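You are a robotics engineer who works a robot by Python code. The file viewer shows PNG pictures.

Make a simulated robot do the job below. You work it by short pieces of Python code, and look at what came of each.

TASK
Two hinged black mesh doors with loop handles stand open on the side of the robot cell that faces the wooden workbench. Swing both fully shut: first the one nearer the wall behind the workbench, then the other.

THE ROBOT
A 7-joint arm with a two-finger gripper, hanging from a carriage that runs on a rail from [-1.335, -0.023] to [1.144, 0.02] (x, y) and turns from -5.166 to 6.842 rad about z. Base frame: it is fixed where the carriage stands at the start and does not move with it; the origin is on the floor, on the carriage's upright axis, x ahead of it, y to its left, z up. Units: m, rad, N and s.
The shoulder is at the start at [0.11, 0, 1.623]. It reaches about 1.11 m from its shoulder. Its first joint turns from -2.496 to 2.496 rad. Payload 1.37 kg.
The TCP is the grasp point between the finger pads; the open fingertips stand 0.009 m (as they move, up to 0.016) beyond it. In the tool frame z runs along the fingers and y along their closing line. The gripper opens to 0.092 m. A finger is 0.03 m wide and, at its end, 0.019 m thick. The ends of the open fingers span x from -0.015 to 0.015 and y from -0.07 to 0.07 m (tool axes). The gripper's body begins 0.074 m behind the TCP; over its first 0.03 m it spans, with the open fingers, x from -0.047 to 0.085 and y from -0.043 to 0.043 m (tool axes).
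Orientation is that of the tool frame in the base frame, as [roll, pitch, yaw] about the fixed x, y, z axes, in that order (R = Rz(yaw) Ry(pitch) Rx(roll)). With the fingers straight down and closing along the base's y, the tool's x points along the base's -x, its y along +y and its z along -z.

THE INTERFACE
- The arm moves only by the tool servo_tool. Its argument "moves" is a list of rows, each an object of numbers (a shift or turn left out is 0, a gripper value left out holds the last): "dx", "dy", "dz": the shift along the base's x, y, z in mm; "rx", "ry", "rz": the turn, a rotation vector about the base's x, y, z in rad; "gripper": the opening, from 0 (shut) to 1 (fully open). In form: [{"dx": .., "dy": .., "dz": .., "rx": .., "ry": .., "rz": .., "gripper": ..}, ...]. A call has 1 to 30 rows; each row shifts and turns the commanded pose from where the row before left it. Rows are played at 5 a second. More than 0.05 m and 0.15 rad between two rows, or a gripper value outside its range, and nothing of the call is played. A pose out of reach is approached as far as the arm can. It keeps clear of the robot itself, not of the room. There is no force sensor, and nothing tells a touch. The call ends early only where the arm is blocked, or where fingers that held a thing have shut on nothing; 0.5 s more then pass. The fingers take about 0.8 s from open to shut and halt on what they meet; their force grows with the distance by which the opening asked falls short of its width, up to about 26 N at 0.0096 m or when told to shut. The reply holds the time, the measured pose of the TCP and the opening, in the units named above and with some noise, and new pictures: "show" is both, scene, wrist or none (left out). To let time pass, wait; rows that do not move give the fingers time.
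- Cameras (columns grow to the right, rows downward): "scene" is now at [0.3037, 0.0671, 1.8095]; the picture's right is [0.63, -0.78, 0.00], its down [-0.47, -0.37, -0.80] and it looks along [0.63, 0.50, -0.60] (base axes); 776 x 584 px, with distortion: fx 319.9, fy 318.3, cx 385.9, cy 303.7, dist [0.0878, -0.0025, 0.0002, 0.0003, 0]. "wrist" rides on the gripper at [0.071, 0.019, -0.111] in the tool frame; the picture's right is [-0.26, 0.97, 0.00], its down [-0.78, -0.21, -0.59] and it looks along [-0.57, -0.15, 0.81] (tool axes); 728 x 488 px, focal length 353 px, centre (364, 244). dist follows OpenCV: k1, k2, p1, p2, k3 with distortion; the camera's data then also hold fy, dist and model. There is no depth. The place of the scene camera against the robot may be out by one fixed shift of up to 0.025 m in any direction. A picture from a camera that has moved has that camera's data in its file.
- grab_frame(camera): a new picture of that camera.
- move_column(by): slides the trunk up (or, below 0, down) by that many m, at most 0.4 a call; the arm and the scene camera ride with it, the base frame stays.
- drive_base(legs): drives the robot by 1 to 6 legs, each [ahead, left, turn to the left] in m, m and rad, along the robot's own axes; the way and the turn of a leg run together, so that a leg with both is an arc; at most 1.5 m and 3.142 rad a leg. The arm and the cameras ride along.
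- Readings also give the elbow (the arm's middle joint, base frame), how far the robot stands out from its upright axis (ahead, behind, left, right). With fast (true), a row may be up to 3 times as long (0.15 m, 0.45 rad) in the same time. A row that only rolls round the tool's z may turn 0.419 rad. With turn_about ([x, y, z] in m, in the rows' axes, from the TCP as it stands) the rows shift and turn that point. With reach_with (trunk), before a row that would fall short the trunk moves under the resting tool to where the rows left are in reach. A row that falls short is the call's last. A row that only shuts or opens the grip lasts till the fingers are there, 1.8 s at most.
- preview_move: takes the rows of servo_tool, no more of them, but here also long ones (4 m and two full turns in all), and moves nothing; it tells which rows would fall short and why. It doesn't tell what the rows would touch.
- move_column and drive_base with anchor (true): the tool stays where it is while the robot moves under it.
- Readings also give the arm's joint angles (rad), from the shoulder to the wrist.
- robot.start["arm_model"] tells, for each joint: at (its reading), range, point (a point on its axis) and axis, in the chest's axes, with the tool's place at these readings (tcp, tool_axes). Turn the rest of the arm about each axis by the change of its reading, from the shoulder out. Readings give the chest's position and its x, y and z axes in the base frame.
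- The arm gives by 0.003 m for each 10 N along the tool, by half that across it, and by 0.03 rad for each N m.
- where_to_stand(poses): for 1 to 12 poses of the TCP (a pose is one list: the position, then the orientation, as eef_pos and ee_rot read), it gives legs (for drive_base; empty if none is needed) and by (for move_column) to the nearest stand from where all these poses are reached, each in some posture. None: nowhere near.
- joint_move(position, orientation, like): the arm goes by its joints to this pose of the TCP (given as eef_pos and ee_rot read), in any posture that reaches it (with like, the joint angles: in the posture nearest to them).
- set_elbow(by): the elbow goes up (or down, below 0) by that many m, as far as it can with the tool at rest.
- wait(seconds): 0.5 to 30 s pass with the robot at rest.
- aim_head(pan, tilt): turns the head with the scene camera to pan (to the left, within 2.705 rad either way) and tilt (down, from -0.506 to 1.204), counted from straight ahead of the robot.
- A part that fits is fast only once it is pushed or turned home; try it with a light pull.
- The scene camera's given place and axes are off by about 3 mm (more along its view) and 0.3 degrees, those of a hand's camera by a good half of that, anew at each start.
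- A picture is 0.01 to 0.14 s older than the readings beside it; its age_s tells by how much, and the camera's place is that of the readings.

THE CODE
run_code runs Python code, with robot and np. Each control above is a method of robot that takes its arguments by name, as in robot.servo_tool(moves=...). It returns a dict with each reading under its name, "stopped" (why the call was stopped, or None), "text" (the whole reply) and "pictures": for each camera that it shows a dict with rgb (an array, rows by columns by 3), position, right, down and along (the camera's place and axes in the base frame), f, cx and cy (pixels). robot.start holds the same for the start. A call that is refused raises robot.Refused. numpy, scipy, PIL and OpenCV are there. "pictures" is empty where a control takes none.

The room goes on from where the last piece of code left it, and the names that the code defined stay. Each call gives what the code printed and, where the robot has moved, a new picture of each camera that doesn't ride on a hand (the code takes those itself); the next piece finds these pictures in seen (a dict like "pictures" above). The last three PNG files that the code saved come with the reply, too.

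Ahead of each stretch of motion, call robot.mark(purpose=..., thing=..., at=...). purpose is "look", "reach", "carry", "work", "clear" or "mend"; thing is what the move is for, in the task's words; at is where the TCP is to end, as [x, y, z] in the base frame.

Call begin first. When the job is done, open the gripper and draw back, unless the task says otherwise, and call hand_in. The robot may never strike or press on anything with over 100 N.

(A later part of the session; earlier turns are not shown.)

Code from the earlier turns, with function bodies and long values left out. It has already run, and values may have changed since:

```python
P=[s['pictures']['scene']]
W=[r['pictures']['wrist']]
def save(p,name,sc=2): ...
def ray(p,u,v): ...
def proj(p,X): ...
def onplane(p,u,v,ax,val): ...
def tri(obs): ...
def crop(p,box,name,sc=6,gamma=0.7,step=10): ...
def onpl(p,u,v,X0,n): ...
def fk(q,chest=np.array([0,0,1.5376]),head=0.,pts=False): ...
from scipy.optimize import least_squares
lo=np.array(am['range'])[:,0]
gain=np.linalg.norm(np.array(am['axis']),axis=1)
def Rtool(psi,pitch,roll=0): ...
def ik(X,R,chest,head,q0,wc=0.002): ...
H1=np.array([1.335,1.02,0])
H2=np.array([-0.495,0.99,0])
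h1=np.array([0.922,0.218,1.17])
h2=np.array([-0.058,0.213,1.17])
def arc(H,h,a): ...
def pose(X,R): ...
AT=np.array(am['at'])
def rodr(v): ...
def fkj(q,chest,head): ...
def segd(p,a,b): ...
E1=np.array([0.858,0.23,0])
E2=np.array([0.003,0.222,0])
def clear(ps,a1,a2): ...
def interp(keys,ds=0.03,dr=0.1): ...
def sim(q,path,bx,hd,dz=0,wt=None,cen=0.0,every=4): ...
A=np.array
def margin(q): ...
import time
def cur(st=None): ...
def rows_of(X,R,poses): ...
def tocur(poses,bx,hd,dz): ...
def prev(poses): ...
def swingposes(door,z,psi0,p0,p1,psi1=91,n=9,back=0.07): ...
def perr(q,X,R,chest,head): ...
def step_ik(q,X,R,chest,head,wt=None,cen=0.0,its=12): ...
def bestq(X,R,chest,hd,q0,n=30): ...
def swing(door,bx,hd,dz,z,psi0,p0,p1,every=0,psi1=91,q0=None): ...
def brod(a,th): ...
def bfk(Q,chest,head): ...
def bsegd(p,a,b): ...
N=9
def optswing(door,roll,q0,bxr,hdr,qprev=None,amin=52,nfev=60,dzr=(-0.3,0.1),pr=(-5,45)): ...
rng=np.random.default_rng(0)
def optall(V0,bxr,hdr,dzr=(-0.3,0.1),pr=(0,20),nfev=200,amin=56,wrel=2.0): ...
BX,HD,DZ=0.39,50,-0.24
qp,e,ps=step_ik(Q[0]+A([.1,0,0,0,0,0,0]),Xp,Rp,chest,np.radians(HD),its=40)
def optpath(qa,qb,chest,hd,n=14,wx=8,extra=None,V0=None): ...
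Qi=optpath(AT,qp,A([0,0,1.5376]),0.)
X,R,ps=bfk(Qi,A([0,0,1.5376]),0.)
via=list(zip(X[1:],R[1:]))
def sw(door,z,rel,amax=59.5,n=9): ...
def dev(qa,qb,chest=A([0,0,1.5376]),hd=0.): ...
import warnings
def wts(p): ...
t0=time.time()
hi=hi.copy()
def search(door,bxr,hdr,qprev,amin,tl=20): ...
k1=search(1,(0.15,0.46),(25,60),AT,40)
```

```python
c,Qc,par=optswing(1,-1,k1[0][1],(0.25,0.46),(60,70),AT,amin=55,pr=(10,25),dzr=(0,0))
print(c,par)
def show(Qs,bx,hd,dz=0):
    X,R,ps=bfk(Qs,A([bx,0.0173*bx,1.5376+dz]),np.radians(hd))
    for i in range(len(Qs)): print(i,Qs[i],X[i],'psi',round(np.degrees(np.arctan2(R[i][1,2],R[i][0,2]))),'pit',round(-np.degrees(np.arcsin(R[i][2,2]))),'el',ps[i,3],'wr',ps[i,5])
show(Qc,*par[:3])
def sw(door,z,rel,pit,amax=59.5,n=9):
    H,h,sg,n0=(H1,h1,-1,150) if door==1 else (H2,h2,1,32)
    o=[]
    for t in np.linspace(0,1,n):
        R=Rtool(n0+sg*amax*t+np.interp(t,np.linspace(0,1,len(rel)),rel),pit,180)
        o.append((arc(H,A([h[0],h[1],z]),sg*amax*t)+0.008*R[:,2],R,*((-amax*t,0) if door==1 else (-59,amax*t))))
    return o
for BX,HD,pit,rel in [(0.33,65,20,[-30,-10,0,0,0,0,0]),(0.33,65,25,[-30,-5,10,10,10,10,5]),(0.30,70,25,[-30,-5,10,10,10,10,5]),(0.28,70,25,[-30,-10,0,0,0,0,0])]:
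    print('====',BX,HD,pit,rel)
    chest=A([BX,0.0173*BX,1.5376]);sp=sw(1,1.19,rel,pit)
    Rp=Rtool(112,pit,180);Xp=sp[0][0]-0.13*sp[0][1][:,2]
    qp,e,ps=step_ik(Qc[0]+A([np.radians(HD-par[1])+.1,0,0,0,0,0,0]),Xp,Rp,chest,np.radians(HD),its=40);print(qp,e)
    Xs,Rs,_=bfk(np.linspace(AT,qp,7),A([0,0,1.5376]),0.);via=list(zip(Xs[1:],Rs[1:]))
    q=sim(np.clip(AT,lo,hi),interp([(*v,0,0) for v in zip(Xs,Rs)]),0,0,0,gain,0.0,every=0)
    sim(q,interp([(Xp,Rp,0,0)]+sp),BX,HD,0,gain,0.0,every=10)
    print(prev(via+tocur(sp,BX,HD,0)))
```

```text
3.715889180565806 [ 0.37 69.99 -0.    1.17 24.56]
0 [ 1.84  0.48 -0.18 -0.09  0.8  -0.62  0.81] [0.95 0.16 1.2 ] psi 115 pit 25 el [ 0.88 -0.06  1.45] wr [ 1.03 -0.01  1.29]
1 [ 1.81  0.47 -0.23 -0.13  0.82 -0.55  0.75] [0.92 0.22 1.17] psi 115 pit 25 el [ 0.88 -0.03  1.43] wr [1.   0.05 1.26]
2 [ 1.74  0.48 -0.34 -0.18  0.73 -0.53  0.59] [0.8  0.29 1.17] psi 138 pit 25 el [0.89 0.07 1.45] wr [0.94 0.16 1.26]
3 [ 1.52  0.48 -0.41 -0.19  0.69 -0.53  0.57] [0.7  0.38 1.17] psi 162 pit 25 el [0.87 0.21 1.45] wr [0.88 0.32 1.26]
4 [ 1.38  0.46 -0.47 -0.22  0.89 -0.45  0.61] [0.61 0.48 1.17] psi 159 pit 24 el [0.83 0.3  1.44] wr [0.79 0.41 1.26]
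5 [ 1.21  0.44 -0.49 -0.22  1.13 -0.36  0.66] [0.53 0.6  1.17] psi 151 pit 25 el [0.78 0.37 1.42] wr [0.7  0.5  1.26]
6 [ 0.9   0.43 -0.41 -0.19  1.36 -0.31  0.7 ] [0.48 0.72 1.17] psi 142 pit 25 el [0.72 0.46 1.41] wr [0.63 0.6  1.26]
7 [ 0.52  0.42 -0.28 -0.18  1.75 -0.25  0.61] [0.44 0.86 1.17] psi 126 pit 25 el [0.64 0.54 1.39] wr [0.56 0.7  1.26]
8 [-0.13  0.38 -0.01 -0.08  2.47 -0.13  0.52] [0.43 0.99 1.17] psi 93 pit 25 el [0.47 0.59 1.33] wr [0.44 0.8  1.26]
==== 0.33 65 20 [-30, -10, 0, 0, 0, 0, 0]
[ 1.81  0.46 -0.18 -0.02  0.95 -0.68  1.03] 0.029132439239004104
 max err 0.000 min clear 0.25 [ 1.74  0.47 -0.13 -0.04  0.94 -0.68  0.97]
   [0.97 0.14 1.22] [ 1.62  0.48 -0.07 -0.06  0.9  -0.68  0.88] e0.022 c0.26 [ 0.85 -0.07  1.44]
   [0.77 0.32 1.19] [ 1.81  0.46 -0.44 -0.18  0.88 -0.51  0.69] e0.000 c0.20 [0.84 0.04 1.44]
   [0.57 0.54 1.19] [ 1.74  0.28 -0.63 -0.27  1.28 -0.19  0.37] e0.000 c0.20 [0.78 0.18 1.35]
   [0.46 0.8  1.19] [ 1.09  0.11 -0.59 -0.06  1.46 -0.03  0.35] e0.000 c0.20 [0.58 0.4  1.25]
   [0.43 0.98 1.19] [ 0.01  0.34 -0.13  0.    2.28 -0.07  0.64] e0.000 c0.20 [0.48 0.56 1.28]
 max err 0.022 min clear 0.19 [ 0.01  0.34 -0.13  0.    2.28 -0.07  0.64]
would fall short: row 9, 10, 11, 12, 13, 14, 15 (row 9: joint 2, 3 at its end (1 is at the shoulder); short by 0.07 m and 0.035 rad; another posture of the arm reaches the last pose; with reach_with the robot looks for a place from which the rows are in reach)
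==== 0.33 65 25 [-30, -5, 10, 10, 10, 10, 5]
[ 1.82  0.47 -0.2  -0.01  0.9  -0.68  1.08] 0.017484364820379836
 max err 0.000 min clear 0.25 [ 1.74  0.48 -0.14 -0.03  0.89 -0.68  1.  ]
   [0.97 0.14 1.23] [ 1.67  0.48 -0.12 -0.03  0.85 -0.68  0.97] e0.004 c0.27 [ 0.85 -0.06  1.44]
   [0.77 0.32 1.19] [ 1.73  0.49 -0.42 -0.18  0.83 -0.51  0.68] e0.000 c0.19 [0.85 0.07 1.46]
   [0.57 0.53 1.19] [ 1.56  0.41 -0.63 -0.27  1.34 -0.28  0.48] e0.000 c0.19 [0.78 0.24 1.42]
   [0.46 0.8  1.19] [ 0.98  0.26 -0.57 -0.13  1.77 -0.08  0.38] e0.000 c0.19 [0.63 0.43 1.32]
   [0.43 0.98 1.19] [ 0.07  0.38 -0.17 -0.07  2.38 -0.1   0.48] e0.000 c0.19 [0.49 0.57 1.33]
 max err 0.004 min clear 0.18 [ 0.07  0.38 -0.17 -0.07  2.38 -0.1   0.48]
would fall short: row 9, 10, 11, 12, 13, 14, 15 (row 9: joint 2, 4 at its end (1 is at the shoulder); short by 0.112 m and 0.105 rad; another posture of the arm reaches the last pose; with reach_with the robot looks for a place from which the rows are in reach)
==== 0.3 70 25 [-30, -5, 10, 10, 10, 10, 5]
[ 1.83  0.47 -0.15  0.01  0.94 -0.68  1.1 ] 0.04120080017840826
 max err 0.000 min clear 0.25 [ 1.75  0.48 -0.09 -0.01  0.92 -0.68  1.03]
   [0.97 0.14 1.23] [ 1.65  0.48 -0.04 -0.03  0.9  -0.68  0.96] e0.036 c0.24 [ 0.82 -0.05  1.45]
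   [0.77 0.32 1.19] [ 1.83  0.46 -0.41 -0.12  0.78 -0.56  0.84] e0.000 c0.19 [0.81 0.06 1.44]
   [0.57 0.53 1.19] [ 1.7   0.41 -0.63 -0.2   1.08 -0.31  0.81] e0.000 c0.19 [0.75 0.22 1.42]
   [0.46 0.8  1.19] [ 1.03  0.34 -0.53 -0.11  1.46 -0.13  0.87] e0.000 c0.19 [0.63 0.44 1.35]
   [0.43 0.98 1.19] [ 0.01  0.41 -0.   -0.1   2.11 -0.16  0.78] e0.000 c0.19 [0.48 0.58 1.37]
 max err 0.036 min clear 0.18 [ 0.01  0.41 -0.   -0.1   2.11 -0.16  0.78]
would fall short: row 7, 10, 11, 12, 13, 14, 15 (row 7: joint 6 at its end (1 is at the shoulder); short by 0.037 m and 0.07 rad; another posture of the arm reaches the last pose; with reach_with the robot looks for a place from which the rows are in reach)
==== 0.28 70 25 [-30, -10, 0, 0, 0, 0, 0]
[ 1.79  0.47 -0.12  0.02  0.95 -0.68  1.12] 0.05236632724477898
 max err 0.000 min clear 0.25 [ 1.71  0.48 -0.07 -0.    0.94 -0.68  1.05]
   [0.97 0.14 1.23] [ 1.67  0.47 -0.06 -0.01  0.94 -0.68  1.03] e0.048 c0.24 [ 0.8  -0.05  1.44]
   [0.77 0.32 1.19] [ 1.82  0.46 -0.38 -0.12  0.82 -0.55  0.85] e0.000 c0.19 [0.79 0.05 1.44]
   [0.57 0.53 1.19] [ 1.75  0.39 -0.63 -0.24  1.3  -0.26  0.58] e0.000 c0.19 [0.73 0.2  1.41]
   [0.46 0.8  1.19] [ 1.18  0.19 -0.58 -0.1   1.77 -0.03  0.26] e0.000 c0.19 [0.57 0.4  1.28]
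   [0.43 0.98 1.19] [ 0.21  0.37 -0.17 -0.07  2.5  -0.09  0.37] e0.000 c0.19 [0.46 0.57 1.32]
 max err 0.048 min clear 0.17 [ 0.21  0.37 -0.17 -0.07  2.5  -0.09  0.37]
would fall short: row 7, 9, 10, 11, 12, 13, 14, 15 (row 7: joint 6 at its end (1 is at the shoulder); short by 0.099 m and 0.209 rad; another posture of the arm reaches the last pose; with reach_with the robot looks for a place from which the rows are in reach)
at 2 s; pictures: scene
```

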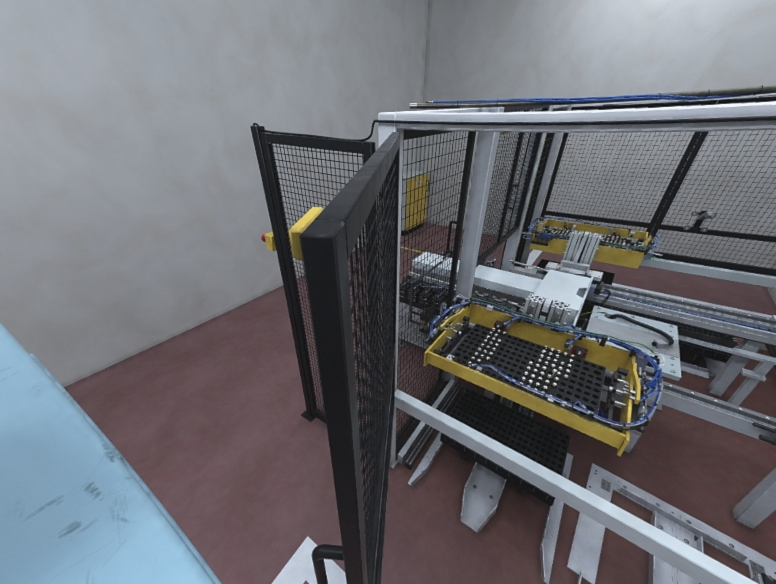

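```python
def trial(BX,HD,DZ,z,pit,rel,roll=180,dosim=False,back=0.09):
    chest=A([BX,0.0173*BX,1.5376+DZ]);sp=sw(1,z,rel,pit)
    F=rodr([0,0,np.radians(roll-180)]);sp=[(p[0],p[1]@F,*p[2:]) for p in sp]
    Rp=Rtool(150+rel[0]-8,pit+3,roll);Xp=sp[0][0]-back*sp[0][1][:,2]
    qp,e,ps=step_ik(Qc[0]+A([np.radians(HD-par[1])+.1,0,0,0,0,0,np.radians(roll-180)]),Xp,Rp,chest,np.radians(HD),its=40)
    Xs,Rs,_=bfk(np.linspace(AT,qp,7),A([0,0,1.5376]),0.);via=list(zip(Xs[1:],Rs[1:]))
    if dosim:
        q=sim(np.clip(AT,lo,hi),interp([(*v,0,0) for v in zip(Xs,Rs)]),0,0,0,np.ones(7),0.0,every=0)
        sim(q,interp([(Xp,Rp,0,0)]+sp),BX,HD,DZ,np.ones(7),0.0,every=6)
    t=prev(via+tocur(sp,BX,HD,DZ))
    print(BX,HD,DZ,z,pit,rel,roll,'e%.3f'%e,t.split('rad')[0].replace('(1 is at the shoulder)',''))
    return via,sp
trial(0.33,65,0,1.19,25,[-30,-5,10,10,10,10,5],dosim=True)
R1=[-35,-5,25,32,32,30,25,18,5]
for roll in (180,0):
  for a in [(0.33,65,0,1.19,25,[-30,-5,10,10,10,10,5]),(0.37,70,0,1.17,25,R1),(0.33,70,0,1.17,25,R1),(0.35,75,0,1.14,25,R1),(0.35,75,0,1.14,30,R1),(0.37,80,0.04,1.14,30,R1)]:
    trial(*a,roll=roll)
```

```text
max err 0.000 min clear 0.25 [ 1.34  0.5   0.11 -0.06  0.76 -0.68  0.81]
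   [0.95 0.18 1.21] [ 1.33  0.49  0.09 -0.08  0.75 -0.67  0.76] e0.000 c0.22 [ 0.86 -0.01  1.46]
   [0.82 0.28 1.19] [ 1.31  0.51 -0.04 -0.21  0.68 -0.56  0.46] e0.000 c0.19 [0.88 0.07 1.48]
   [0.68 0.4  1.19] [ 1.45  0.5  -0.36 -0.29  1.01 -0.42  0.35] e0.000 c0.19 [0.86 0.17 1.48]
   [0.57 0.53 1.19] [ 1.54  0.42 -0.62 -0.28  1.41 -0.28  0.4 ] e0.000 c0.19 [0.78 0.24 1.43]
   [0.5  0.69 1.19] [ 1.31  0.27 -0.62 -0.21  1.57 -0.12  0.36] e0.000 c0.19 [0.71 0.34 1.34]
   [0.45 0.86 1.19] [ 0.75  0.3  -0.5  -0.09  1.87 -0.08  0.49] e0.000 c0.19 [0.59 0.47 1.32]
   [0.43 0.98 1.19] [ 0.04  0.39 -0.13 -0.07  2.23 -0.1   0.65] e0.000 c0.19 [0.5  0.57 1.34]
 max err 0.003 min clear 0.18 [ 0.04  0.39 -0.13 -0.07  2.23 -0.1   0.65]
0.33 65 0 1.19 25 [-30, -5, 10, 10, 10, 10, 5] 180 e0.000 would fall short: row 9, 10, 11, 12, 13, 14, 15 (row 9: joint 2, 4 at its end ; short by 0.11 m and 0.087 
0.33 65 0 1.19 25 [-30, -5, 10, 10, 10, 10, 5] 180 e0.000 would fall short: row 9, 10, 11, 12, 13, 14, 15 (row 9: joint 2, 4 at its end ; short by 0.11 m and 0.087 
0.37 70 0 1.17 25 [-35, -5, 25, 32, 32, 30, 25, 18, 5] 180 e0.000 would fall short: row 10, 11, 12, 13, 14, 15 (row 10: joint 2, 3 at its end ; short by 0.098 m and 0.0 
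0.33 70 0 1.17 25 [-35, -5, 25, 32, 32, 30, 25, 18, 5] 180 e0.000 would fall short: row 11, 12, 13, 14, 15 (row 11: joint 2, 3 at its end ; short by 0.116 m and 0.14 
0.35 75 0 1.14 25 [-35, -5, 25, 32, 32, 30, 25, 18, 5] 180 e0.000 would fall short: row 11, 12, 13, 14, 15 (row 11: joint 2, 3, 4 at its end ; short by 0.079 m and 0.087 
0.35 75 0 1.14 30 [-35, -5, 25, 32, 32, 30, 25, 18, 5] 180 e0.000 would fall short: row 10, 11, 12, 13, 14, 15 (row 10: joint 2, 3 at its end ; short by 0.031 m and 0.0 
0.37 80 0.04 1.14 30 [-35, -5, 25, 32, 32, 30, 25, 18, 5] 180 e0.000 would fall short: row 11, 12, 13, 14, 15 (row 11: joint 2, 3, 4 at its end ; short by 0.096 m and 0.105 
0.33 65 0 1.19 25 [-30, -5, 10, 10, 10, 10, 5] 0 e0.000 would fall short: row 9, 10, 11, 12, 13, 14, 15 (row 9: joint 2, 3 at its end ; short by 0.07 m and 0.052 
0.37 70 0 1.17 25 [-35, -5, 25, 32, 32, 30, 25, 18, 5] 0 e0.000 would fall short: row 10, 11, 12, 13, 14, 15 (row 10: joint 2, 3 at its end ; short by 0.098 m and 0.0 
0.33 70 0 1.17 25 [-35, -5, 25, 32, 32, 30, 25, 18, 5] 0 e0.000 would fall short: row 11, 12, 13, 14, 15 (row 11: joint 2, 3 at its end ; short by 0.119 m and 0.14 
0.35 75 0 1.14 25 [-35, -5, 25, 32, 32, 30, 25, 18, 5] 0 e0.000 would fall short: row 11, 12, 13, 14, 15 (row 11: joint 2, 3, 4 at its end ; short by 0.077 m and 0.087 
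0.35 75 0 1.14 30 [-35, -5, 25, 32, 32, 30, 25, 18, 5] 0 e0.000 would fall short: row 10, 11, 12, 13, 14, 15 (row 10: joint 2, 3 at its end ; short by 0.03 m and 0.0 
0.37 80 0.04 1.14 30 [-35, -5, 25, 32, 32, 30, 25, 18, 5] 0 e0.000 would fall short: row 11, 12, 13, 14, 15 (row 11: joint 2, 3, 4 at its end ; short by 0.096 m and 0.105
at 2 s; pictures: scene
```

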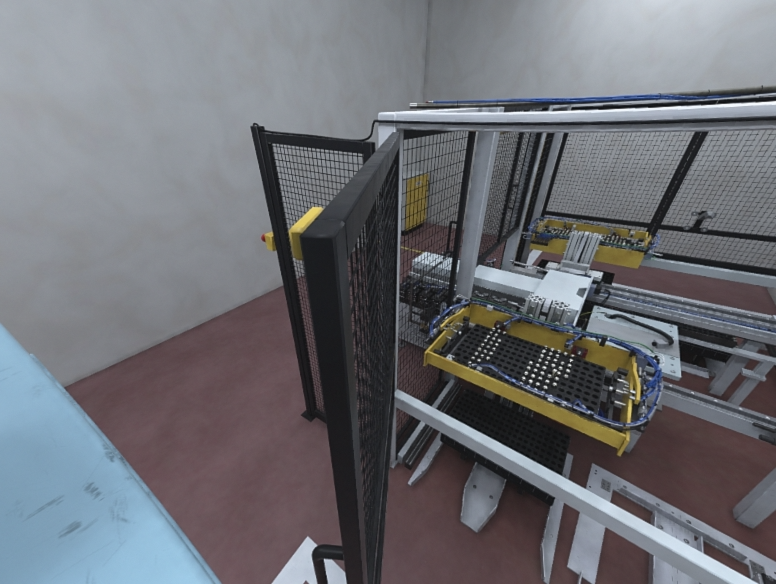

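```python
def short(t): return t.split(' rad')[0].replace('(1 is at the shoulder)','')
def prevQ(Qs,nv=7,path=None):
    Qv=np.linspace(AT,Qs[0],nv)[1:-1] if path is None else path
    Xs,Rs,_=bfk(np.vstack([Qv,Qs]),A([0,0,1.5376]),0.)
    return short(prev(list(zip(Xs,Rs))))
for o in k1[:5]:
    print(o[0],o[2],o[3],prevQ(o[1]))
    show(o[1],*o[2][:3])
```

```text
1.4334653393939178 [ 0.33 60.   -0.01  1.2  20.3 ] -1 would fall short: row 9, 10, 11, 12, 13, 14 (row 9: joint 2, 3 at its end ; short by 0.115 m and 0.349
0 [ 1.85  0.5  -0.28 -0.15  1.01 -0.55  0.83] [0.93 0.16 1.22] psi 100 pit 20 el [ 0.83 -0.11  1.46] wr [ 0.97 -0.04  1.3 ]
1 [ 1.76  0.48 -0.29 -0.15  1.01 -0.51  0.8 ] [0.92 0.23 1.2 ] psi 103 pit 20 el [ 0.85 -0.06  1.44] wr [0.97 0.03 1.27]
2 [ 1.67  0.49 -0.38 -0.19  0.9  -0.54  0.66] [0.8 0.3 1.2] psi 128 pit 20 el [0.86 0.03 1.45] wr [0.93 0.14 1.27]
3 [ 1.41  0.5  -0.42 -0.2   0.83 -0.55  0.6 ] [0.7  0.38 1.2 ] psi 153 pit 20 el [0.85 0.17 1.46] wr [0.87 0.29 1.27]
4 [ 1.11  0.49 -0.41 -0.19  0.88 -0.54  0.64] [0.61 0.48 1.2 ] psi 166 pit 20 el [0.81 0.31 1.46] wr [0.8  0.43 1.27]
5 [ 0.85  0.48 -0.38 -0.19  1.05 -0.48  0.72] [0.53 0.6  1.2 ] psi 162 pit 20 el [0.76 0.4  1.44] wr [0.72 0.53 1.27]
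6 [ 0.59  0.47 -0.31 -0.19  1.3  -0.4   0.75] [0.48 0.72 1.2 ] psi 148 pit 20 el [0.7  0.47 1.43] wr [0.65 0.62 1.27]
7 [ 0.29  0.46 -0.21 -0.18  1.71 -0.31  0.67] [0.44 0.86 1.2 ] psi 128 pit 20 el [0.63 0.53 1.41] wr [0.57 0.7  1.27]
8 [-0.24  0.4  -0.02 -0.09  2.42 -0.15  0.54] [0.43 0.99 1.2 ] psi 95 pit 20 el [0.47 0.58 1.34] wr [0.45 0.79 1.27]
1.6999804261124505 [  0.46  54.46  -0.3    1.21 -13.  ] 1 every row is in reach
0 [ 1.46  0.29  0.07  0.44  2.4  -0.55 -0.4 ] [0.93 0.16 1.19] psi 100 pit -13 el [ 0.9  -0.11  0.94] wr [ 0.97 -0.05  1.14]
1 [ 1.33  0.31  0.03  0.45  2.34 -0.53 -0.31] [0.92 0.23 1.21] psi 107 pit -13 el [ 0.94 -0.05  0.95] wr [0.98 0.03 1.16]
2 [ 1.12  0.3  -0.05  0.49  2.43 -0.53 -0.14] [0.8  0.29 1.21] psi 133 pit -13 el [0.96 0.08 0.94] wr [0.94 0.14 1.16]
3 [ 0.75  0.3  -0.08  0.5   2.41 -0.53 -0.09] [0.7  0.38 1.21] psi 157 pit -13 el [0.93 0.26 0.94] wr [0.89 0.3  1.16]
4 [ 0.4   0.3  -0.07  0.49  2.25 -0.53 -0.17] [0.61 0.48 1.21] psi 166 pit -13 el [0.86 0.39 0.95] wr [0.81 0.43 1.16]
5 [ 0.13  0.31 -0.05  0.46  1.99 -0.51 -0.3 ] [0.53 0.6  1.21] psi 163 pit -13 el [0.78 0.46 0.95] wr [0.73 0.54 1.16]
6 [-0.08  0.33 -0.02  0.42  1.69 -0.47 -0.46] [0.48 0.72 1.21] psi 153 pit -13 el [0.72 0.51 0.98] wr [0.66 0.63 1.16]
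7 [-0.27  0.36 -0.01  0.36  1.34 -0.38 -0.6 ] [0.44 0.85 1.21] psi 136 pit -13 el [0.65 0.55 1.01] wr [0.59 0.71 1.16]
8 [-0.48  0.43 -0.    0.25  0.86 -0.21 -0.63] [0.43 0.99 1.21] psi 110 pit -13 el [0.56 0.59 1.09] wr [0.5  0.8  1.16]
1.9018066984309998 [ 0.32 60.   -0.03  1.18 20.63] -1 would fall short: row 9, 10, 11, 12 (row 9: joint 2, 3 at its end ; short by 0.115 m and 0.349
0 [ 1.85  0.5  -0.28 -0.14  1.01 -0.55  0.86] [0.93 0.16 1.21] psi 100 pit 21 el [ 0.82 -0.11  1.44] wr [ 0.97 -0.04  1.28]
1 [ 1.75  0.48 -0.29 -0.15  1.02 -0.52  0.81] [0.92 0.23 1.18] psi 103 pit 21 el [ 0.84 -0.06  1.42] wr [0.96 0.03 1.26]
2 [ 1.67  0.49 -0.38 -0.19  0.91 -0.53  0.67] [0.8  0.3  1.18] psi 127 pit 21 el [0.85 0.03 1.44] wr [0.92 0.14 1.26]
3 [ 1.42  0.5  -0.42 -0.2   0.85 -0.55  0.61] [0.7  0.38 1.18] psi 152 pit 21 el [0.84 0.17 1.44] wr [0.87 0.29 1.26]
4 [ 1.12  0.5  -0.42 -0.19  0.88 -0.54  0.65] [0.61 0.48 1.18] psi 165 pit 21 el [0.8  0.3  1.44] wr [0.8  0.43 1.26]
5 [ 0.9   0.47 -0.41 -0.14  0.98 -0.51  0.85] [0.53 0.6  1.18] psi 165 pit 21 el [0.75 0.39 1.42] wr [0.73 0.55 1.26]
6 [ 0.7   0.42 -0.38 -0.05  1.01 -0.47  1.19] [0.48 0.72 1.18] psi 157 pit 21 el [0.7  0.45 1.37] wr [0.66 0.64 1.26]
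7 [ 0.43  0.38 -0.31  0.06  0.99 -0.39  1.59] [0.44 0.85 1.18] psi 137 pit 21 el [0.62 0.51 1.32] wr [0.59 0.72 1.26]
8 [-0.2   0.4  -0.05  0.11  0.61 -0.19  2.45] [0.43 0.99 1.18] psi 97 pit 21 el [0.47 0.58 1.32] wr [0.46 0.79 1.26]
3.6047587374331322 [ 0.46 43.68 -0.13  1.18  5.18] 1 every row is in reach
0 [ 1.02  0.19  0.36  0.42  2.48 -0.64 -0.92] [0.93 0.15 1.19] psi 100 pit 5 el [ 0.81 -0.14  1.07] wr [ 0.97 -0.05  1.2 ]
1 [ 0.89  0.18  0.38  0.45  2.44 -0.57 -0.87] [0.92 0.23 1.18] psi 100 pit 5 el [ 0.82 -0.11  1.07] wr [0.96 0.02 1.2 ]
2 [ 0.8   0.17  0.32  0.54  2.48 -0.53 -0.66] [0.8  0.3  1.18] psi 116 pit 5 el [ 0.84 -0.05  1.05] wr [0.9  0.11 1.2 ]
3 [ 0.42  0.17  0.29  0.54  2.46 -0.54 -0.61] [0.7  0.38 1.18] psi 139 pit 5 el [0.87 0.08 1.04] wr [0.86 0.24 1.2 ]
4 [ 0.07  0.19  0.22  0.53  2.23 -0.53 -0.53] [0.61 0.48 1.18] psi 151 pit 5 el [0.85 0.23 1.04] wr [0.79 0.38 1.2 ]
5 [-0.16  0.2   0.11  0.52  1.82 -0.53 -0.46] [0.53 0.6  1.18] psi 149 pit 5 el [0.77 0.35 1.03] wr [0.72 0.49 1.2 ]
6 [-0.34  0.22  0.02  0.5   1.34 -0.51 -0.48] [0.48 0.72 1.18] psi 139 pit 5 el [0.68 0.43 1.04] wr [0.64 0.59 1.2 ]
7 [-0.54  0.27 -0.03  0.43  0.88 -0.42 -0.51] [0.44 0.86 1.18] psi 125 pit 5 el [0.6  0.49 1.08] wr [0.56 0.68 1.2 ]
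8 [-0.73  0.38 -0.05  0.23  0.33 -0.21 -0.34] [0.43 0.99 1.18] psi 102 pit 5 el [0.52 0.56 1.2 ] wr [0.48 0.78 1.2 ]
4.5753793139607195 [  0.38  44.45  -0.3    1.21 -20.  ] -1 would fall short: row 5, 6, 7, 8, 9, 10, 11, 12, 13, 14 (row 5: joint 5 at its end ; short by 0.171 m and 0.733
0 [ 0.59  0.23  0.42  0.49 -0.55  0.34 -0.71] [0.93 0.16 1.18] psi 100 pit -20 el [ 0.82 -0.02  0.95] wr [ 0.97 -0.04  1.11]
1 [ 0.46  0.24  0.42  0.51 -0.7   0.29 -0.61] [0.92 0.23 1.21] psi 100 pit -20 el [0.83 0.03 0.95] wr [0.96 0.03 1.13]
2 [ 0.31  0.24  0.41  0.57 -0.38  0.3  -0.57] [0.8  0.29 1.21] psi 134 pit -20 el [0.83 0.09 0.95] wr [0.94 0.15 1.13]
3 [-0.02  0.24  0.41  0.58 -0.26  0.31 -0.58] [0.7  0.38 1.21] psi 161 pit -20 el [0.81 0.21 0.95] wr [0.88 0.31 1.13]
4 [-0.38  0.23  0.41  0.55 -0.52  0.29 -0.56] [0.61 0.48 1.21] psi 164 pit -20 el [0.74 0.32 0.95] wr [0.8  0.43 1.13]
5 [-0.71  0.24  0.41  0.48 -0.9   0.27 -0.6 ] [0.53 0.6  1.21] psi 155 pit -20 el [0.65 0.41 0.95] wr [0.71 0.51 1.13]
6 [-0.96  0.29  0.36  0.37 -1.2   0.27 -0.8 ] [0.48 0.72 1.21] psi 143 pit -20 el [0.54 0.48 0.97] wr [0.64 0.6  1.13]
7 [-1.01  0.38  0.22  0.23 -1.39  0.25 -1.19] [0.44 0.86 1.21] psi 130 pit -20 el [0.45 0.54 1.04] wr [0.57 0.7  1.13]
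8 [-0.77  0.46 -0.08  0.12 -1.08  0.02 -2.07] [0.43 0.99 1.21] psi 100 pit -20 el [0.4  0.58 1.13] wr [0.47 0.79 1.14]
at 2 s; pictures: scene
```

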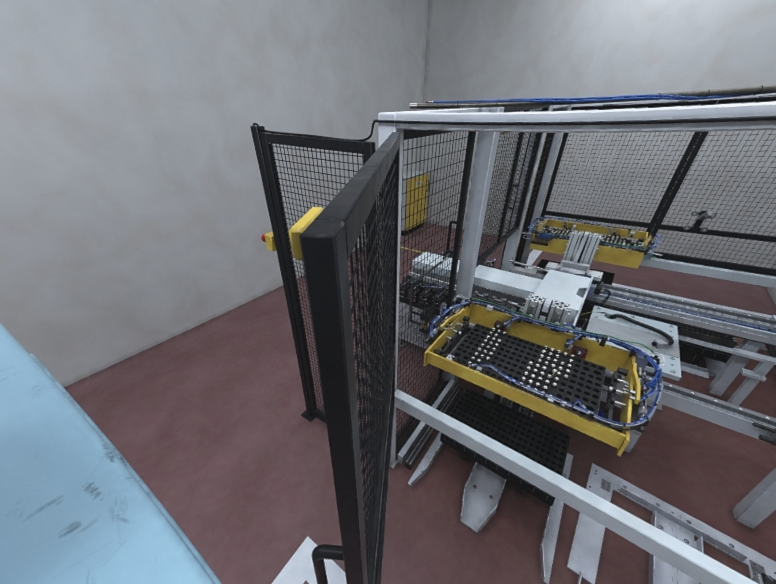

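```python
S1=A([0.878,0.244,0]);S2=A([-0.02,0.237,0])
def optpush(door,q0,bxr,hdr,relmax=50,nfev=100,zr=(1.33,1.48),dzr=(0,0),wrel=0.8):
    H,h,E,sg=(H1,S1,E1,-1) if door==1 else (H2,S2,E2,1)
    ang=np.r_[0,np.linspace(0,60,N-1)]*sg
    hp=A([arc(H,h,a) for a in ang]);ep=A([arc(H,E,a) for a in ang]);hp[0]+=A([-sg*0.03,-0.075,0])
    nin=np.radians(91-sg*59+ang);nin=np.stack([np.cos(nin),np.sin(nin)],1)
    def res(V):
        Q=V[:,:7*N].reshape(-1,N,7);bx,hd,dz,zh=V[:,7*N:].T
        chest=np.stack([bx,0.0173*bx,1.5376+dz],1)[:,None]
        X,R,ps=bfk(Q,chest,hd[:,None]);z=R[...,2];B=len(V)
        tg=np.broadcast_to(hp,X.shape).copy();tg[...,2]=zh[:,None]
        e1=(X+0.02*z-tg)*300
        up=R[...,2,1:]
        rel=np.arctan2(nin[:,0]*z[...,1]-nin[:,1]*z[...,0],(z[...,:2]*nin).sum(-1))
        e3=np.maximum(0,np.abs(rel[:,1:])-np.radians(relmax))*60
        mg=np.minimum(Q-lo,hi-Q)*gain
        e4=np.maximum(0,0.45-mg)*5
        pts=np.concatenate([ps[...,:7,:2],(ps[...,1:7,:2]+ps[...,:6,:2])/2],-2)
        e6=np.maximum(0,0.11-bsegd(pts,H[:2],ep[:,None,:2]))*50
        o=[e1,up*1.5,np.diff(up,axis=1)*4,e3,e4,np.diff(Q,axis=1)*gain,e6,rel*wrel*np.r_[np.ones(N-1),3],np.diff(rel,axis=1)*1.0]
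        return np.concatenate([k.reshape(B,-1) for k in o],1)
    L=np.r_[np.tile(lo,N),bxr[0],np.radians(hdr[0]),dzr[0],zr[0]]-1e-6
    U=np.r_[np.tile(hi,N),bxr[1],np.radians(hdr[1]),dzr[1],zr[1]]+1e-6
    v=np.clip(np.r_[q0.ravel(),np.mean(bxr),np.radians(np.mean(hdr)),0,1.38],L+5e-7,U-5e-7)
    def jac(v):
        r=res(np.vstack([v,v+1e-6*np.eye(len(v))]));return ((r[1:]-r[0])/1e-6).T
    so=least_squares(lambda v:res(v[None])[0],v,jac,bounds=(L,U),max_nfev=nfev)
    return so.cost,so.x[:7*N].reshape(N,7),so.x[7*N:]*A([1,57.3,1,1])
QB=k1[3][1];mir=A([-1,1,-1,1,-1,1,-1]);ps_={}
for door,bx,hd in [(1,0.43,45),(1,0.43,60),(1,0.43,90),(2,0.43,90),(2,0.43,130)]:
    q0=QB+A([np.radians(hd-44),0,0,0,0,0,0]) if door==1 else QB*mir+A([np.radians(hd-136),0,0,0,0,0,0])
    c,Qs,pr=optpush(door,q0,(bx,bx),(hd,hd));ps_[door,hd]=(Qs,pr)
    print(door,c,pr,prevQ(Qs));show(Qs,*pr[:3])
```

```text
1 2.4674747530313876 [ 0.43 45.   -0.    1.48] every row is in reach
0 [ 1.27  0.32  0.14  0.47  2.42 -0.54 -0.31] [0.91 0.15 1.48] psi 96 pit -4 el [ 0.88 -0.16  1.27] wr [ 0.93 -0.06  1.46]
1 [ 1.11  0.32  0.11  0.48  2.39 -0.54 -0.26] [0.88 0.22 1.48] psi 107 pit -4 el [ 0.92 -0.08  1.27] wr [0.95 0.02 1.47]
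2 [ 0.9   0.33  0.04  0.51  2.42 -0.53 -0.11] [0.78 0.31 1.48] psi 129 pit -3 el [0.96 0.05 1.27] wr [0.91 0.14 1.47]
3 [ 0.56  0.33  0.02  0.53  2.33 -0.51 -0.02] [0.69 0.4  1.48] psi 144 pit -2 el [0.95 0.21 1.28] wr [0.86 0.28 1.47]
4 [ 0.24  0.34  0.02  0.54  2.1  -0.5  -0.  ] [0.6  0.51 1.48] psi 150 pit -2 el [0.89 0.34 1.28] wr [0.79 0.4  1.47]
5 [-0.05  0.34  0.04  0.53  1.76 -0.5  -0.  ] [0.54 0.62 1.48] psi 145 pit -2 el [0.81 0.43 1.28] wr [0.71 0.5  1.47]
6 [-0.32  0.34  0.07  0.5   1.37 -0.48 -0.08] [0.49 0.75 1.48] psi 135 pit -2 el [0.71 0.5  1.29] wr [0.64 0.6  1.47]
7 [-0.56  0.37  0.06  0.43  0.93 -0.43 -0.22] [0.45 0.88 1.48] psi 121 pit -2 el [0.61 0.54 1.31] wr [0.56 0.69 1.47]
8 [-0.75  0.45  0.01  0.25  0.31 -0.27 -0.21] [0.44 1.01 1.48] psi 100 pit -1 el [0.5  0.58 1.41] wr [0.47 0.8  1.48]
1 2.3960888814314405 [ 0.43 60.   -0.    1.48] every row is in reach
0 [ 1.54  0.32  0.17  0.45  2.41 -0.54 -0.37] [0.91 0.15 1.48] psi 92 pit -4 el [ 0.84 -0.15  1.27] wr [ 0.91 -0.06  1.46]
1 [ 1.4   0.32  0.13  0.47  2.38 -0.54 -0.31] [0.88 0.22 1.48] psi 103 pit -4 el [ 0.89 -0.08  1.27] wr [0.93 0.02 1.46]
2 [ 1.22  0.32  0.05  0.51  2.43 -0.53 -0.14] [0.78 0.3  1.48] psi 124 pit -3 el [0.93 0.03 1.27] wr [0.9  0.13 1.47]
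3 [ 0.9   0.33  0.03  0.53  2.35 -0.51 -0.03] [0.69 0.4  1.48] psi 141 pit -2 el [0.93 0.19 1.28] wr [0.85 0.27 1.47]
4 [ 0.56  0.34  0.03  0.54  2.15 -0.5  -0.01] [0.6  0.51 1.48] psi 148 pit -2 el [0.88 0.33 1.28] wr [0.78 0.4  1.47]
5 [ 0.27  0.34  0.05  0.53  1.82 -0.49  0.  ] [0.54 0.62 1.48] psi 144 pit -2 el [0.81 0.43 1.28] wr [0.71 0.5  1.47]
6 [-0.01  0.34  0.08  0.51  1.42 -0.49 -0.04] [0.49 0.75 1.48] psi 134 pit -2 el [0.72 0.5  1.29] wr [0.63 0.59 1.47]
7 [-0.27  0.36  0.08  0.45  0.96 -0.45 -0.15] [0.45 0.88 1.48] psi 120 pit -2 el [0.61 0.55 1.31] wr [0.56 0.69 1.47]
8 [-0.49  0.43  0.04  0.3   0.36 -0.32 -0.18] [0.44 1.01 1.48] psi 100 pit -1 el [0.49 0.6  1.38] wr [0.47 0.8  1.48]
1 2.4605947913948367 [ 0.43 90.01 -0.    1.48] every row is in reach
0 [ 2.01  0.3   0.2   0.41  2.38 -0.54 -0.56] [0.91 0.15 1.48] psi 87 pit -10 el [ 0.78 -0.12  1.26] wr [ 0.9  -0.06  1.44]
1 [ 1.87  0.3   0.16  0.41  2.38 -0.56 -0.53] [0.88 0.22 1.48] psi 100 pit -10 el [ 0.82 -0.06  1.25] wr [0.92 0.02 1.44]
2 [ 1.75  0.31  0.1   0.47  2.43 -0.53 -0.31] [0.78 0.3  1.48] psi 117 pit -7 el [0.85 0.02 1.25] wr [0.87 0.11 1.45]
3 [ 1.49  0.32  0.08  0.51  2.38 -0.5  -0.16] [0.68 0.4  1.48] psi 132 pit -5 el [0.88 0.14 1.26] wr [0.83 0.24 1.46]
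4 [ 1.18  0.33  0.07  0.53  2.18 -0.48 -0.06] [0.6  0.51 1.48] psi 140 pit -4 el [0.85 0.28 1.28] wr [0.76 0.37 1.46]
5 [ 0.88  0.34  0.09  0.53  1.88 -0.47 -0.02] [0.54 0.62 1.48] psi 139 pit -3 el [0.79 0.4  1.28] wr [0.7  0.48 1.47]
6 [ 0.6   0.34  0.11  0.52  1.5  -0.47 -0.04] [0.49 0.75 1.48] psi 131 pit -3 el [0.7  0.48 1.29] wr [0.62 0.59 1.47]
7 [ 0.33  0.36  0.11  0.46  1.04 -0.44 -0.14] [0.45 0.88 1.48] psi 118 pit -2 el [0.6  0.55 1.3 ] wr [0.55 0.69 1.47]
8 [ 0.09  0.41  0.07  0.33  0.46 -0.34 -0.19] [0.44 1.01 1.48] psi 99 pit -1 el [0.48 0.6  1.36] wr [0.47 0.8  1.47]
2 2.1375707444374847 [ 0.43 90.01 -0.    1.48] every row is in reach
0 [-1.82  0.32 -0.27  0.4  -2.34 -0.54  0.56] [-0.05  0.14  1.48] psi 92 pit -4 el [ 0.07 -0.15  1.29] wr [-0.04 -0.07  1.46]
1 [-1.7   0.32 -0.24  0.41 -2.33 -0.54  0.5 ] [-0.02  0.22  1.48] psi 81 pit -4 el [ 0.03 -0.1   1.28] wr [-0.05  0.01  1.46]
2 [-1.55  0.33 -0.19  0.46 -2.39 -0.53  0.34] [0.08 0.3  1.48] psi 62 pit -3 el [-0.01 -0.01  1.28] wr [-0.02  0.11  1.47]
3 [-1.31  0.34 -0.15  0.51 -2.31 -0.49  0.17] [0.17 0.4  1.48] psi 48 pit -2 el [-0.03  0.13  1.29] wr [0.03 0.24 1.47]
4 [-1.02  0.35 -0.13  0.53 -2.08 -0.47  0.04] [0.24 0.5  1.48] psi 42 pit -2 el [-0.01  0.27  1.29] wr [0.09 0.36 1.47]
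5 [-0.73  0.35 -0.14  0.53 -1.78 -0.47 -0.02] [0.31 0.62 1.48] psi 43 pit -1 el [0.05 0.39 1.3 ] wr [0.15 0.48 1.47]
6 [-0.45  0.35 -0.16  0.52 -1.4  -0.46 -0.02] [0.35 0.75 1.48] psi 51 pit -1 el [0.13 0.48 1.3 ] wr [0.22 0.58 1.47]
7 [-0.17  0.36 -0.18  0.47 -0.97 -0.44  0.05] [0.38 0.87 1.48] psi 64 pit -1 el [0.23 0.54 1.31] wr [0.29 0.68 1.48]
8 [ 0.1   0.41 -0.17  0.35 -0.4  -0.35  0.08] [0.39 1.   1.48] psi 83 pit 0 el [0.35 0.6  1.36] wr [0.37 0.79 1.48]
2 2.1924653012018966 [  0.43 130.01  -0.     1.48] every row is in reach
0 [-1.15  0.32 -0.22  0.44 -2.42 -0.54  0.43] [-0.05  0.14  1.48] psi 82 pit -4 el [-0.01 -0.17  1.28] wr [-0.08 -0.07  1.47]
1 [-0.99  0.32 -0.2   0.45 -2.4  -0.54  0.38] [-0.03  0.22  1.48] psi 71 pit -3 el [-0.06 -0.09  1.28] wr [-0.1   0.02  1.47]
2 [-0.78  0.33 -0.14  0.49 -2.41 -0.51  0.22] [0.07 0.3  1.48] psi 51 pit -2 el [-0.1   0.03  1.28] wr [-0.06  0.14  1.47]
3 [-0.48  0.34 -0.1   0.53 -2.28 -0.49  0.07] [0.16 0.4  1.48] psi 37 pit -2 el [-0.1   0.18  1.29] wr [-0.    0.27  1.47]
4 [-0.17  0.35 -0.1   0.54 -2.04 -0.48  0.01] [0.24 0.51 1.48] psi 32 pit -2 el [-0.05  0.32  1.29] wr [0.06 0.39 1.47]
5 [ 0.11  0.35 -0.11  0.53 -1.71 -0.48 -0.02] [0.31 0.62 1.48] psi 37 pit -1 el [0.03 0.42 1.29] wr [0.14 0.5  1.47]
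6 [ 0.38  0.35 -0.14  0.51 -1.32 -0.47  0.01] [0.35 0.75 1.48] psi 47 pit -1 el [0.11 0.49 1.3 ] wr [0.21 0.59 1.47]
7 [ 0.63  0.36 -0.16  0.45 -0.89 -0.43  0.1 ] [0.38 0.87 1.48] psi 61 pit -1 el [0.21 0.54 1.32] wr [0.28 0.69 1.47]
8 [ 0.89  0.43 -0.15  0.29 -0.3  -0.3   0.1 ] [0.39 1.   1.48] psi 82 pit 0 el [0.34 0.59 1.39] wr [0.36 0.79 1.48]
at 2 s; pictures: scene
```

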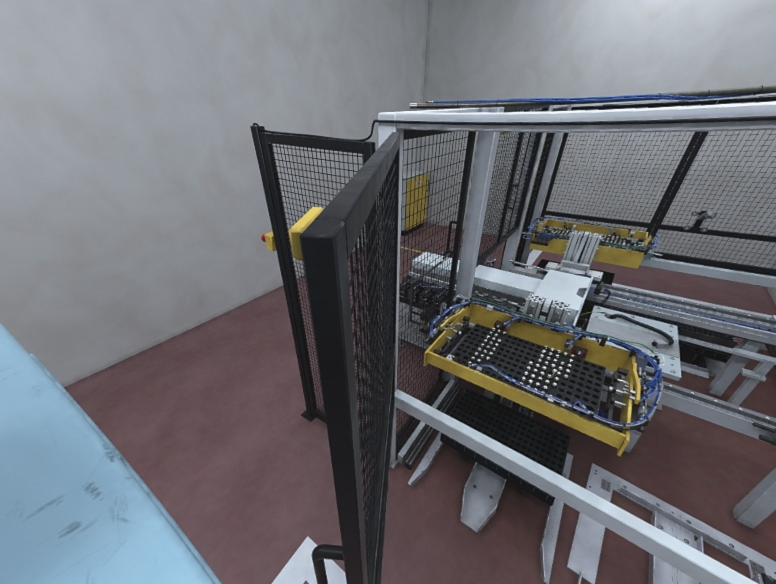

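```python
def mkextra(chest,cl=0.16):
    def extra(Qq,X,R,ps):
        pts=np.concatenate([ps[...,2:,:],(ps[...,3:6,:]+ps[...,2:5,:])/2],-2)
        d=bsegd(pts[...,:2],H2[:2],E2[:2])
        e8=np.maximum(0,A([cl]*5+[0.085]+[cl]*3)-d)*30
        hand=np.concatenate([ps[...,5:,:],(ps[...,6:7,:]+ps[...,7:,:])/2],-2)
        ds=np.minimum(bsegd(hand,ps[...,1:2,:],ps[...,3:4,:]),bsegd(hand,ps[...,0:1,:],ps[...,1:2,:]))
        dt=bsegd(pts[...,1:,:],chest,chest+A([0,0,1]))
        return [e8,np.maximum(0,0.22-ds)*20,np.maximum(0,0.28-dt)*20,np.diff(Qq,2,axis=1)*gain*2]
    return extra
chest=A([0.43,0.0074,1.5376])
qa=ps_[1,90][0][-1];qb=ps_[2,90][0][0]
for m1,m2 in [(A([0,-0.05,0,0.5,-0.5,-0.2,0]),A([-1.2,-0.05,-0.2,0.5,-2,-0.4,0.5])),(A([0.3,0.1,-0.3,0.5,-1,-0.2,0]),A([-0.5,-0.1,-0.4,0.4,-2.4,-0.3,1.2]))]:
    V0=np.vstack([np.linspace(qa,m1,7)[1:],np.linspace(m1,m2,7)[1:],np.linspace(m2,qb,8)[1:-1]])
    Qt=optpath(qa,qb,chest,np.pi/2,n=18,wx=6,extra=mkextra(chest),V0=V0)
    show(Qt,0.43,90)
    print(prevQ(np.vstack([ps_[1,90][0][[0,2,4,6]],Qt]),nv=6))
```

```text
0 [ 0.09  0.41  0.07  0.33  0.46 -0.34 -0.19] [0.44 1.01 1.48] psi 99 pit -1 el [0.48 0.6  1.36] wr [0.47 0.8  1.47]
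1 [-0.06  0.37  0.11  0.38  0.2  -0.34 -0.07] [0.41 0.99 1.45] psi 92 pit -3 el [0.42 0.59 1.32] wr [0.42 0.78 1.44]
2 [-0.22  0.33  0.14  0.42 -0.05 -0.34  0.06] [0.38 0.96 1.42] psi 87 pit -5 el [0.38 0.56 1.28] wr [0.37 0.75 1.41]
3 [-0.37  0.29  0.17  0.44 -0.3  -0.35  0.18] [0.35 0.92 1.4 ] psi 82 pit -7 el [0.33 0.53 1.24] wr [0.32 0.71 1.37]
4 [-0.51  0.25  0.2   0.46 -0.54 -0.37  0.29] [0.32 0.87 1.37] psi 78 pit -9 el [0.3  0.49 1.21] wr [0.28 0.66 1.34]
5 [-0.65  0.2   0.21  0.47 -0.77 -0.38  0.41] [0.3  0.81 1.35] psi 75 pit -11 el [0.28 0.44 1.17] wr [0.24 0.61 1.31]
6 [-0.79  0.16  0.22  0.48 -0.99 -0.4   0.52] [0.27 0.76 1.33] psi 73 pit -14 el [0.27 0.39 1.14] wr [0.21 0.56 1.28]
7 [-0.92  0.11  0.21  0.48 -1.2  -0.42  0.62] [0.25 0.7  1.31] psi 72 pit -16 el [0.27 0.34 1.12] wr [0.19 0.5  1.25]
8 [-1.05  0.06  0.2   0.47 -1.4  -0.45  0.72] [0.23 0.63 1.29] psi 73 pit -20 el [0.28 0.28 1.1 ] wr [0.17 0.44 1.21]
9 [-1.19  0.02  0.18  0.46 -1.58 -0.48  0.81] [0.21 0.57 1.27] psi 75 pit -23 el [0.3  0.24 1.08] wr [0.16 0.38 1.18]
10 [-1.32 -0.01  0.14  0.44 -1.75 -0.5   0.87] [0.2  0.51 1.25] psi 78 pit -27 el [0.32 0.19 1.07] wr [0.16 0.32 1.15]
11 [-1.46 -0.04  0.1   0.43 -1.9  -0.53  0.92] [0.18 0.44 1.23] psi 83 pit -30 el [0.34 0.15 1.07] wr [0.16 0.26 1.13]
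12 [-1.59 -0.06  0.04  0.42 -2.05 -0.56  0.94] [0.17 0.37 1.23] psi 87 pit -33 el [0.36 0.1  1.06] wr [0.16 0.19 1.11]
13 [-1.72 -0.06 -0.02  0.42 -2.19 -0.57  0.94] [0.15 0.3  1.23] psi 91 pit -34 el [0.36 0.06 1.06] wr [0.15 0.13 1.11]
14 [-1.81 -0.02 -0.07  0.41 -2.3  -0.58  0.91] [0.12 0.24 1.24] psi 91 pit -33 el [0.33 0.02 1.06] wr [0.12 0.07 1.13]
15 [-1.87  0.04 -0.11  0.4  -2.38 -0.59  0.85] [0.08 0.19 1.27] psi 88 pit -31 el [ 0.28 -0.03  1.08] wr [0.08 0.01 1.17]
16 [-1.9   0.11 -0.16  0.4  -2.43 -0.58  0.79] [0.05 0.15 1.32] psi 87 pit -25 el [ 0.22 -0.08  1.11] wr [ 0.04 -0.04  1.22]
17 [-1.89  0.18 -0.19  0.39 -2.43 -0.57  0.72] [0.01 0.14 1.36] psi 86 pit -18 el [ 0.16 -0.11  1.15] wr [-0.   -0.06  1.3 ]
18 [-1.86  0.25 -0.23  0.4  -2.4  -0.56  0.64] [-0.02  0.14  1.42] psi 88 pit -11 el [ 0.11 -0.14  1.22] wr [-0.03 -0.07  1.38]
19 [-1.82  0.32 -0.27  0.4  -2.34 -0.54  0.56] [-0.05  0.14  1.48] psi 92 pit -4 el [ 0.07 -0.15  1.29] wr [-0.04 -0.07  1.46]
every row is in reach
0 [ 0.09  0.41  0.07  0.33  0.46 -0.34 -0.19] [0.44 1.01 1.48] psi 99 pit -1 el [0.48 0.6  1.36] wr [0.47 0.8  1.47]
1 [-0.06  0.37  0.11  0.38  0.2  -0.34 -0.07] [0.41 0.99 1.45] psi 92 pit -3 el [0.42 0.59 1.32] wr [0.42 0.78 1.44]
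2 [-0.22  0.33  0.14  0.42 -0.05 -0.34  0.06] [0.38 0.96 1.42] psi 87 pit -5 el [0.38 0.56 1.28] wr [0.37 0.75 1.41]
3 [-0.37  0.29  0.17  0.44 -0.3  -0.35  0.18] [0.35 0.92 1.4 ] psi 82 pit -7 el [0.33 0.53 1.24] wr [0.32 0.71 1.37]
4 [-0.51  0.25  0.2   0.46 -0.54 -0.37  0.29] [0.32 0.87 1.37] psi 78 pit -9 el [0.3  0.49 1.21] wr [0.28 0.66 1.34]
5 [-0.65  0.2   0.21  0.47 -0.77 -0.38  0.41] [0.3  0.81 1.35] psi 75 pit -11 el [0.28 0.44 1.17] wr [0.24 0.61 1.31]
6 [-0.79  0.16  0.22  0.48 -0.99 -0.4   0.52] [0.27 0.76 1.33] psi 73 pit -14 el [0.27 0.39 1.14] wr [0.21 0.56 1.28]
7 [-0.92  0.11  0.21  0.48 -1.2  -0.42  0.62] [0.25 0.7  1.31] psi 72 pit -16 el [0.27 0.34 1.12] wr [0.19 0.5  1.25]
8 [-1.05  0.06  0.2   0.47 -1.4  -0.45  0.72] [0.23 0.63 1.29] psi 73 pit -20 el [0.28 0.28 1.1 ] wr [0.17 0.44 1.21]
9 [-1.19  0.02  0.18  0.46 -1.58 -0.48  0.81] [0.21 0.57 1.27] psi 75 pit -23 el [0.3  0.24 1.08] wr [0.16 0.38 1.18]
10 [-1.32 -0.01  0.14  0.44 -1.75 -0.5   0.87] [0.2  0.51 1.25] psi 78 pit -27 el [0.32 0.19 1.07] wr [0.16 0.32 1.15]
11 [-1.46 -0.04  0.1   0.43 -1.9  -0.53  0.92] [0.18 0.44 1.23] psi 83 pit -30 el [0.34 0.15 1.07] wr [0.16 0.26 1.13]
12 [-1.59 -0.06  0.04  0.42 -2.05 -0.56  0.94] [0.17 0.37 1.23] psi 87 pit -33 el [0.36 0.1  1.06] wr [0.16 0.19 1.11]
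13 [-1.72 -0.06 -0.02  0.42 -2.19 -0.57  0.94] [0.15 0.3  1.23] psi 91 pit -34 el [0.36 0.06 1.06] wr [0.15 0.13 1.11]
14 [-1.81 -0.02 -0.07  0.41 -2.3  -0.58  0.91] [0.12 0.24 1.24] psi 91 pit -33 el [0.33 0.02 1.06] wr [0.12 0.07 1.13]
15 [-1.87  0.04 -0.11  0.4  -2.38 -0.59  0.85] [0.08 0.19 1.27] psi 88 pit -31 el [ 0.28 -0.03  1.08] wr [0.08 0.01 1.17]
16 [-1.9   0.11 -0.16  0.4  -2.43 -0.58  0.79] [0.05 0.15 1.32] psi 87 pit -25 el [ 0.22 -0.08  1.11] wr [ 0.04 -0.04  1.22]
17 [-1.89  0.18 -0.19  0.39 -2.43 -0.57  0.72] [0.01 0.14 1.36] psi 86 pit -18 el [ 0.16 -0.11  1.15] wr [-0.   -0.06  1.3 ]
18 [-1.86  0.25 -0.23  0.4  -2.4  -0.56  0.64] [-0.02  0.14  1.42] psi 88 pit -11 el [ 0.11 -0.14  1.22] wr [-0.03 -0.07  1.38]
19 [-1.82  0.32 -0.27  0.4  -2.34 -0.54  0.56] [-0.05  0.14  1.48] psi 92 pit -4 el [ 0.07 -0.15  1.29] wr [-0.04 -0.07  1.46]
every row is in reach
at 2 s; pictures: scene
```

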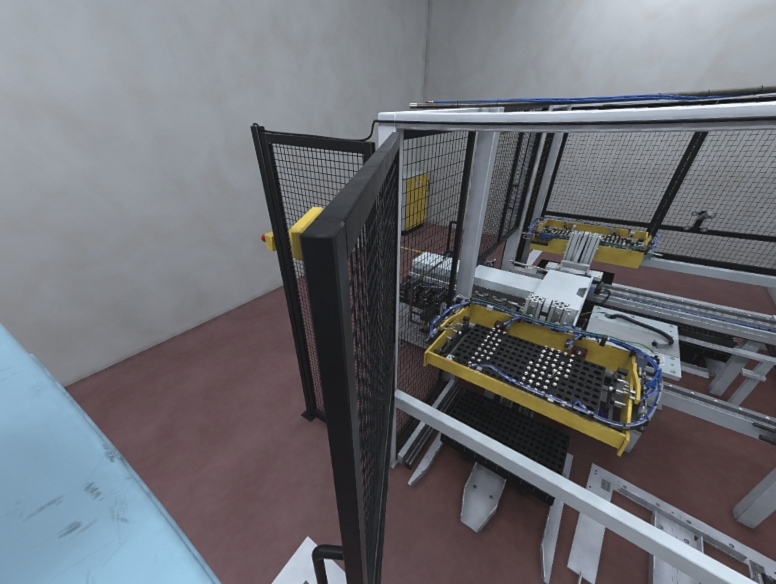

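```python
np.set_printoptions(precision=4,suppress=True,linewidth=150)
robot.mark(purpose='reach',thing='the mesh door nearer the wall',at=[0.92,0.12,1.46])
state=robot.drive_base(legs=[[0.43,0.0075,0.0]])
print(state['text'])
P.append(state['pictures']['scene']);save(P[-1],'s2.png')
W.append(robot.grab_frame(camera='wrist')['pictures']['wrist']);save(W[-1],'w1.png',1.5)
```

```text
time: 4.8
eef_pos: [1.082, -0.3389, 1.3469]
ee_rot: [3.141, 0.0, 3.139]
width: 0.0917
joint angles: [1.384, 0.614, -0.52, 0.091, 0.264, -0.686, -0.234]
elbow: [0.866, -0.285, 1.5662]
trunk travel left (down, up): [-0.455, 0.126]
robot x, y, heading: [0.4317, 0.0094, -0.001]
stands out: [0.715, 0.14, 0.135, 0.415]
chest position: [0.429, 0.0077, 1.5385]
chest axes: [[1.0, -0.0045, 0.0], [0.0045, 1.0, 0.0], [0.0, 0.0, 1.0]]
head pan, tilt: [2.201, 0.548]
at 5 s; pictures: scene, s2.png, w1.png
```

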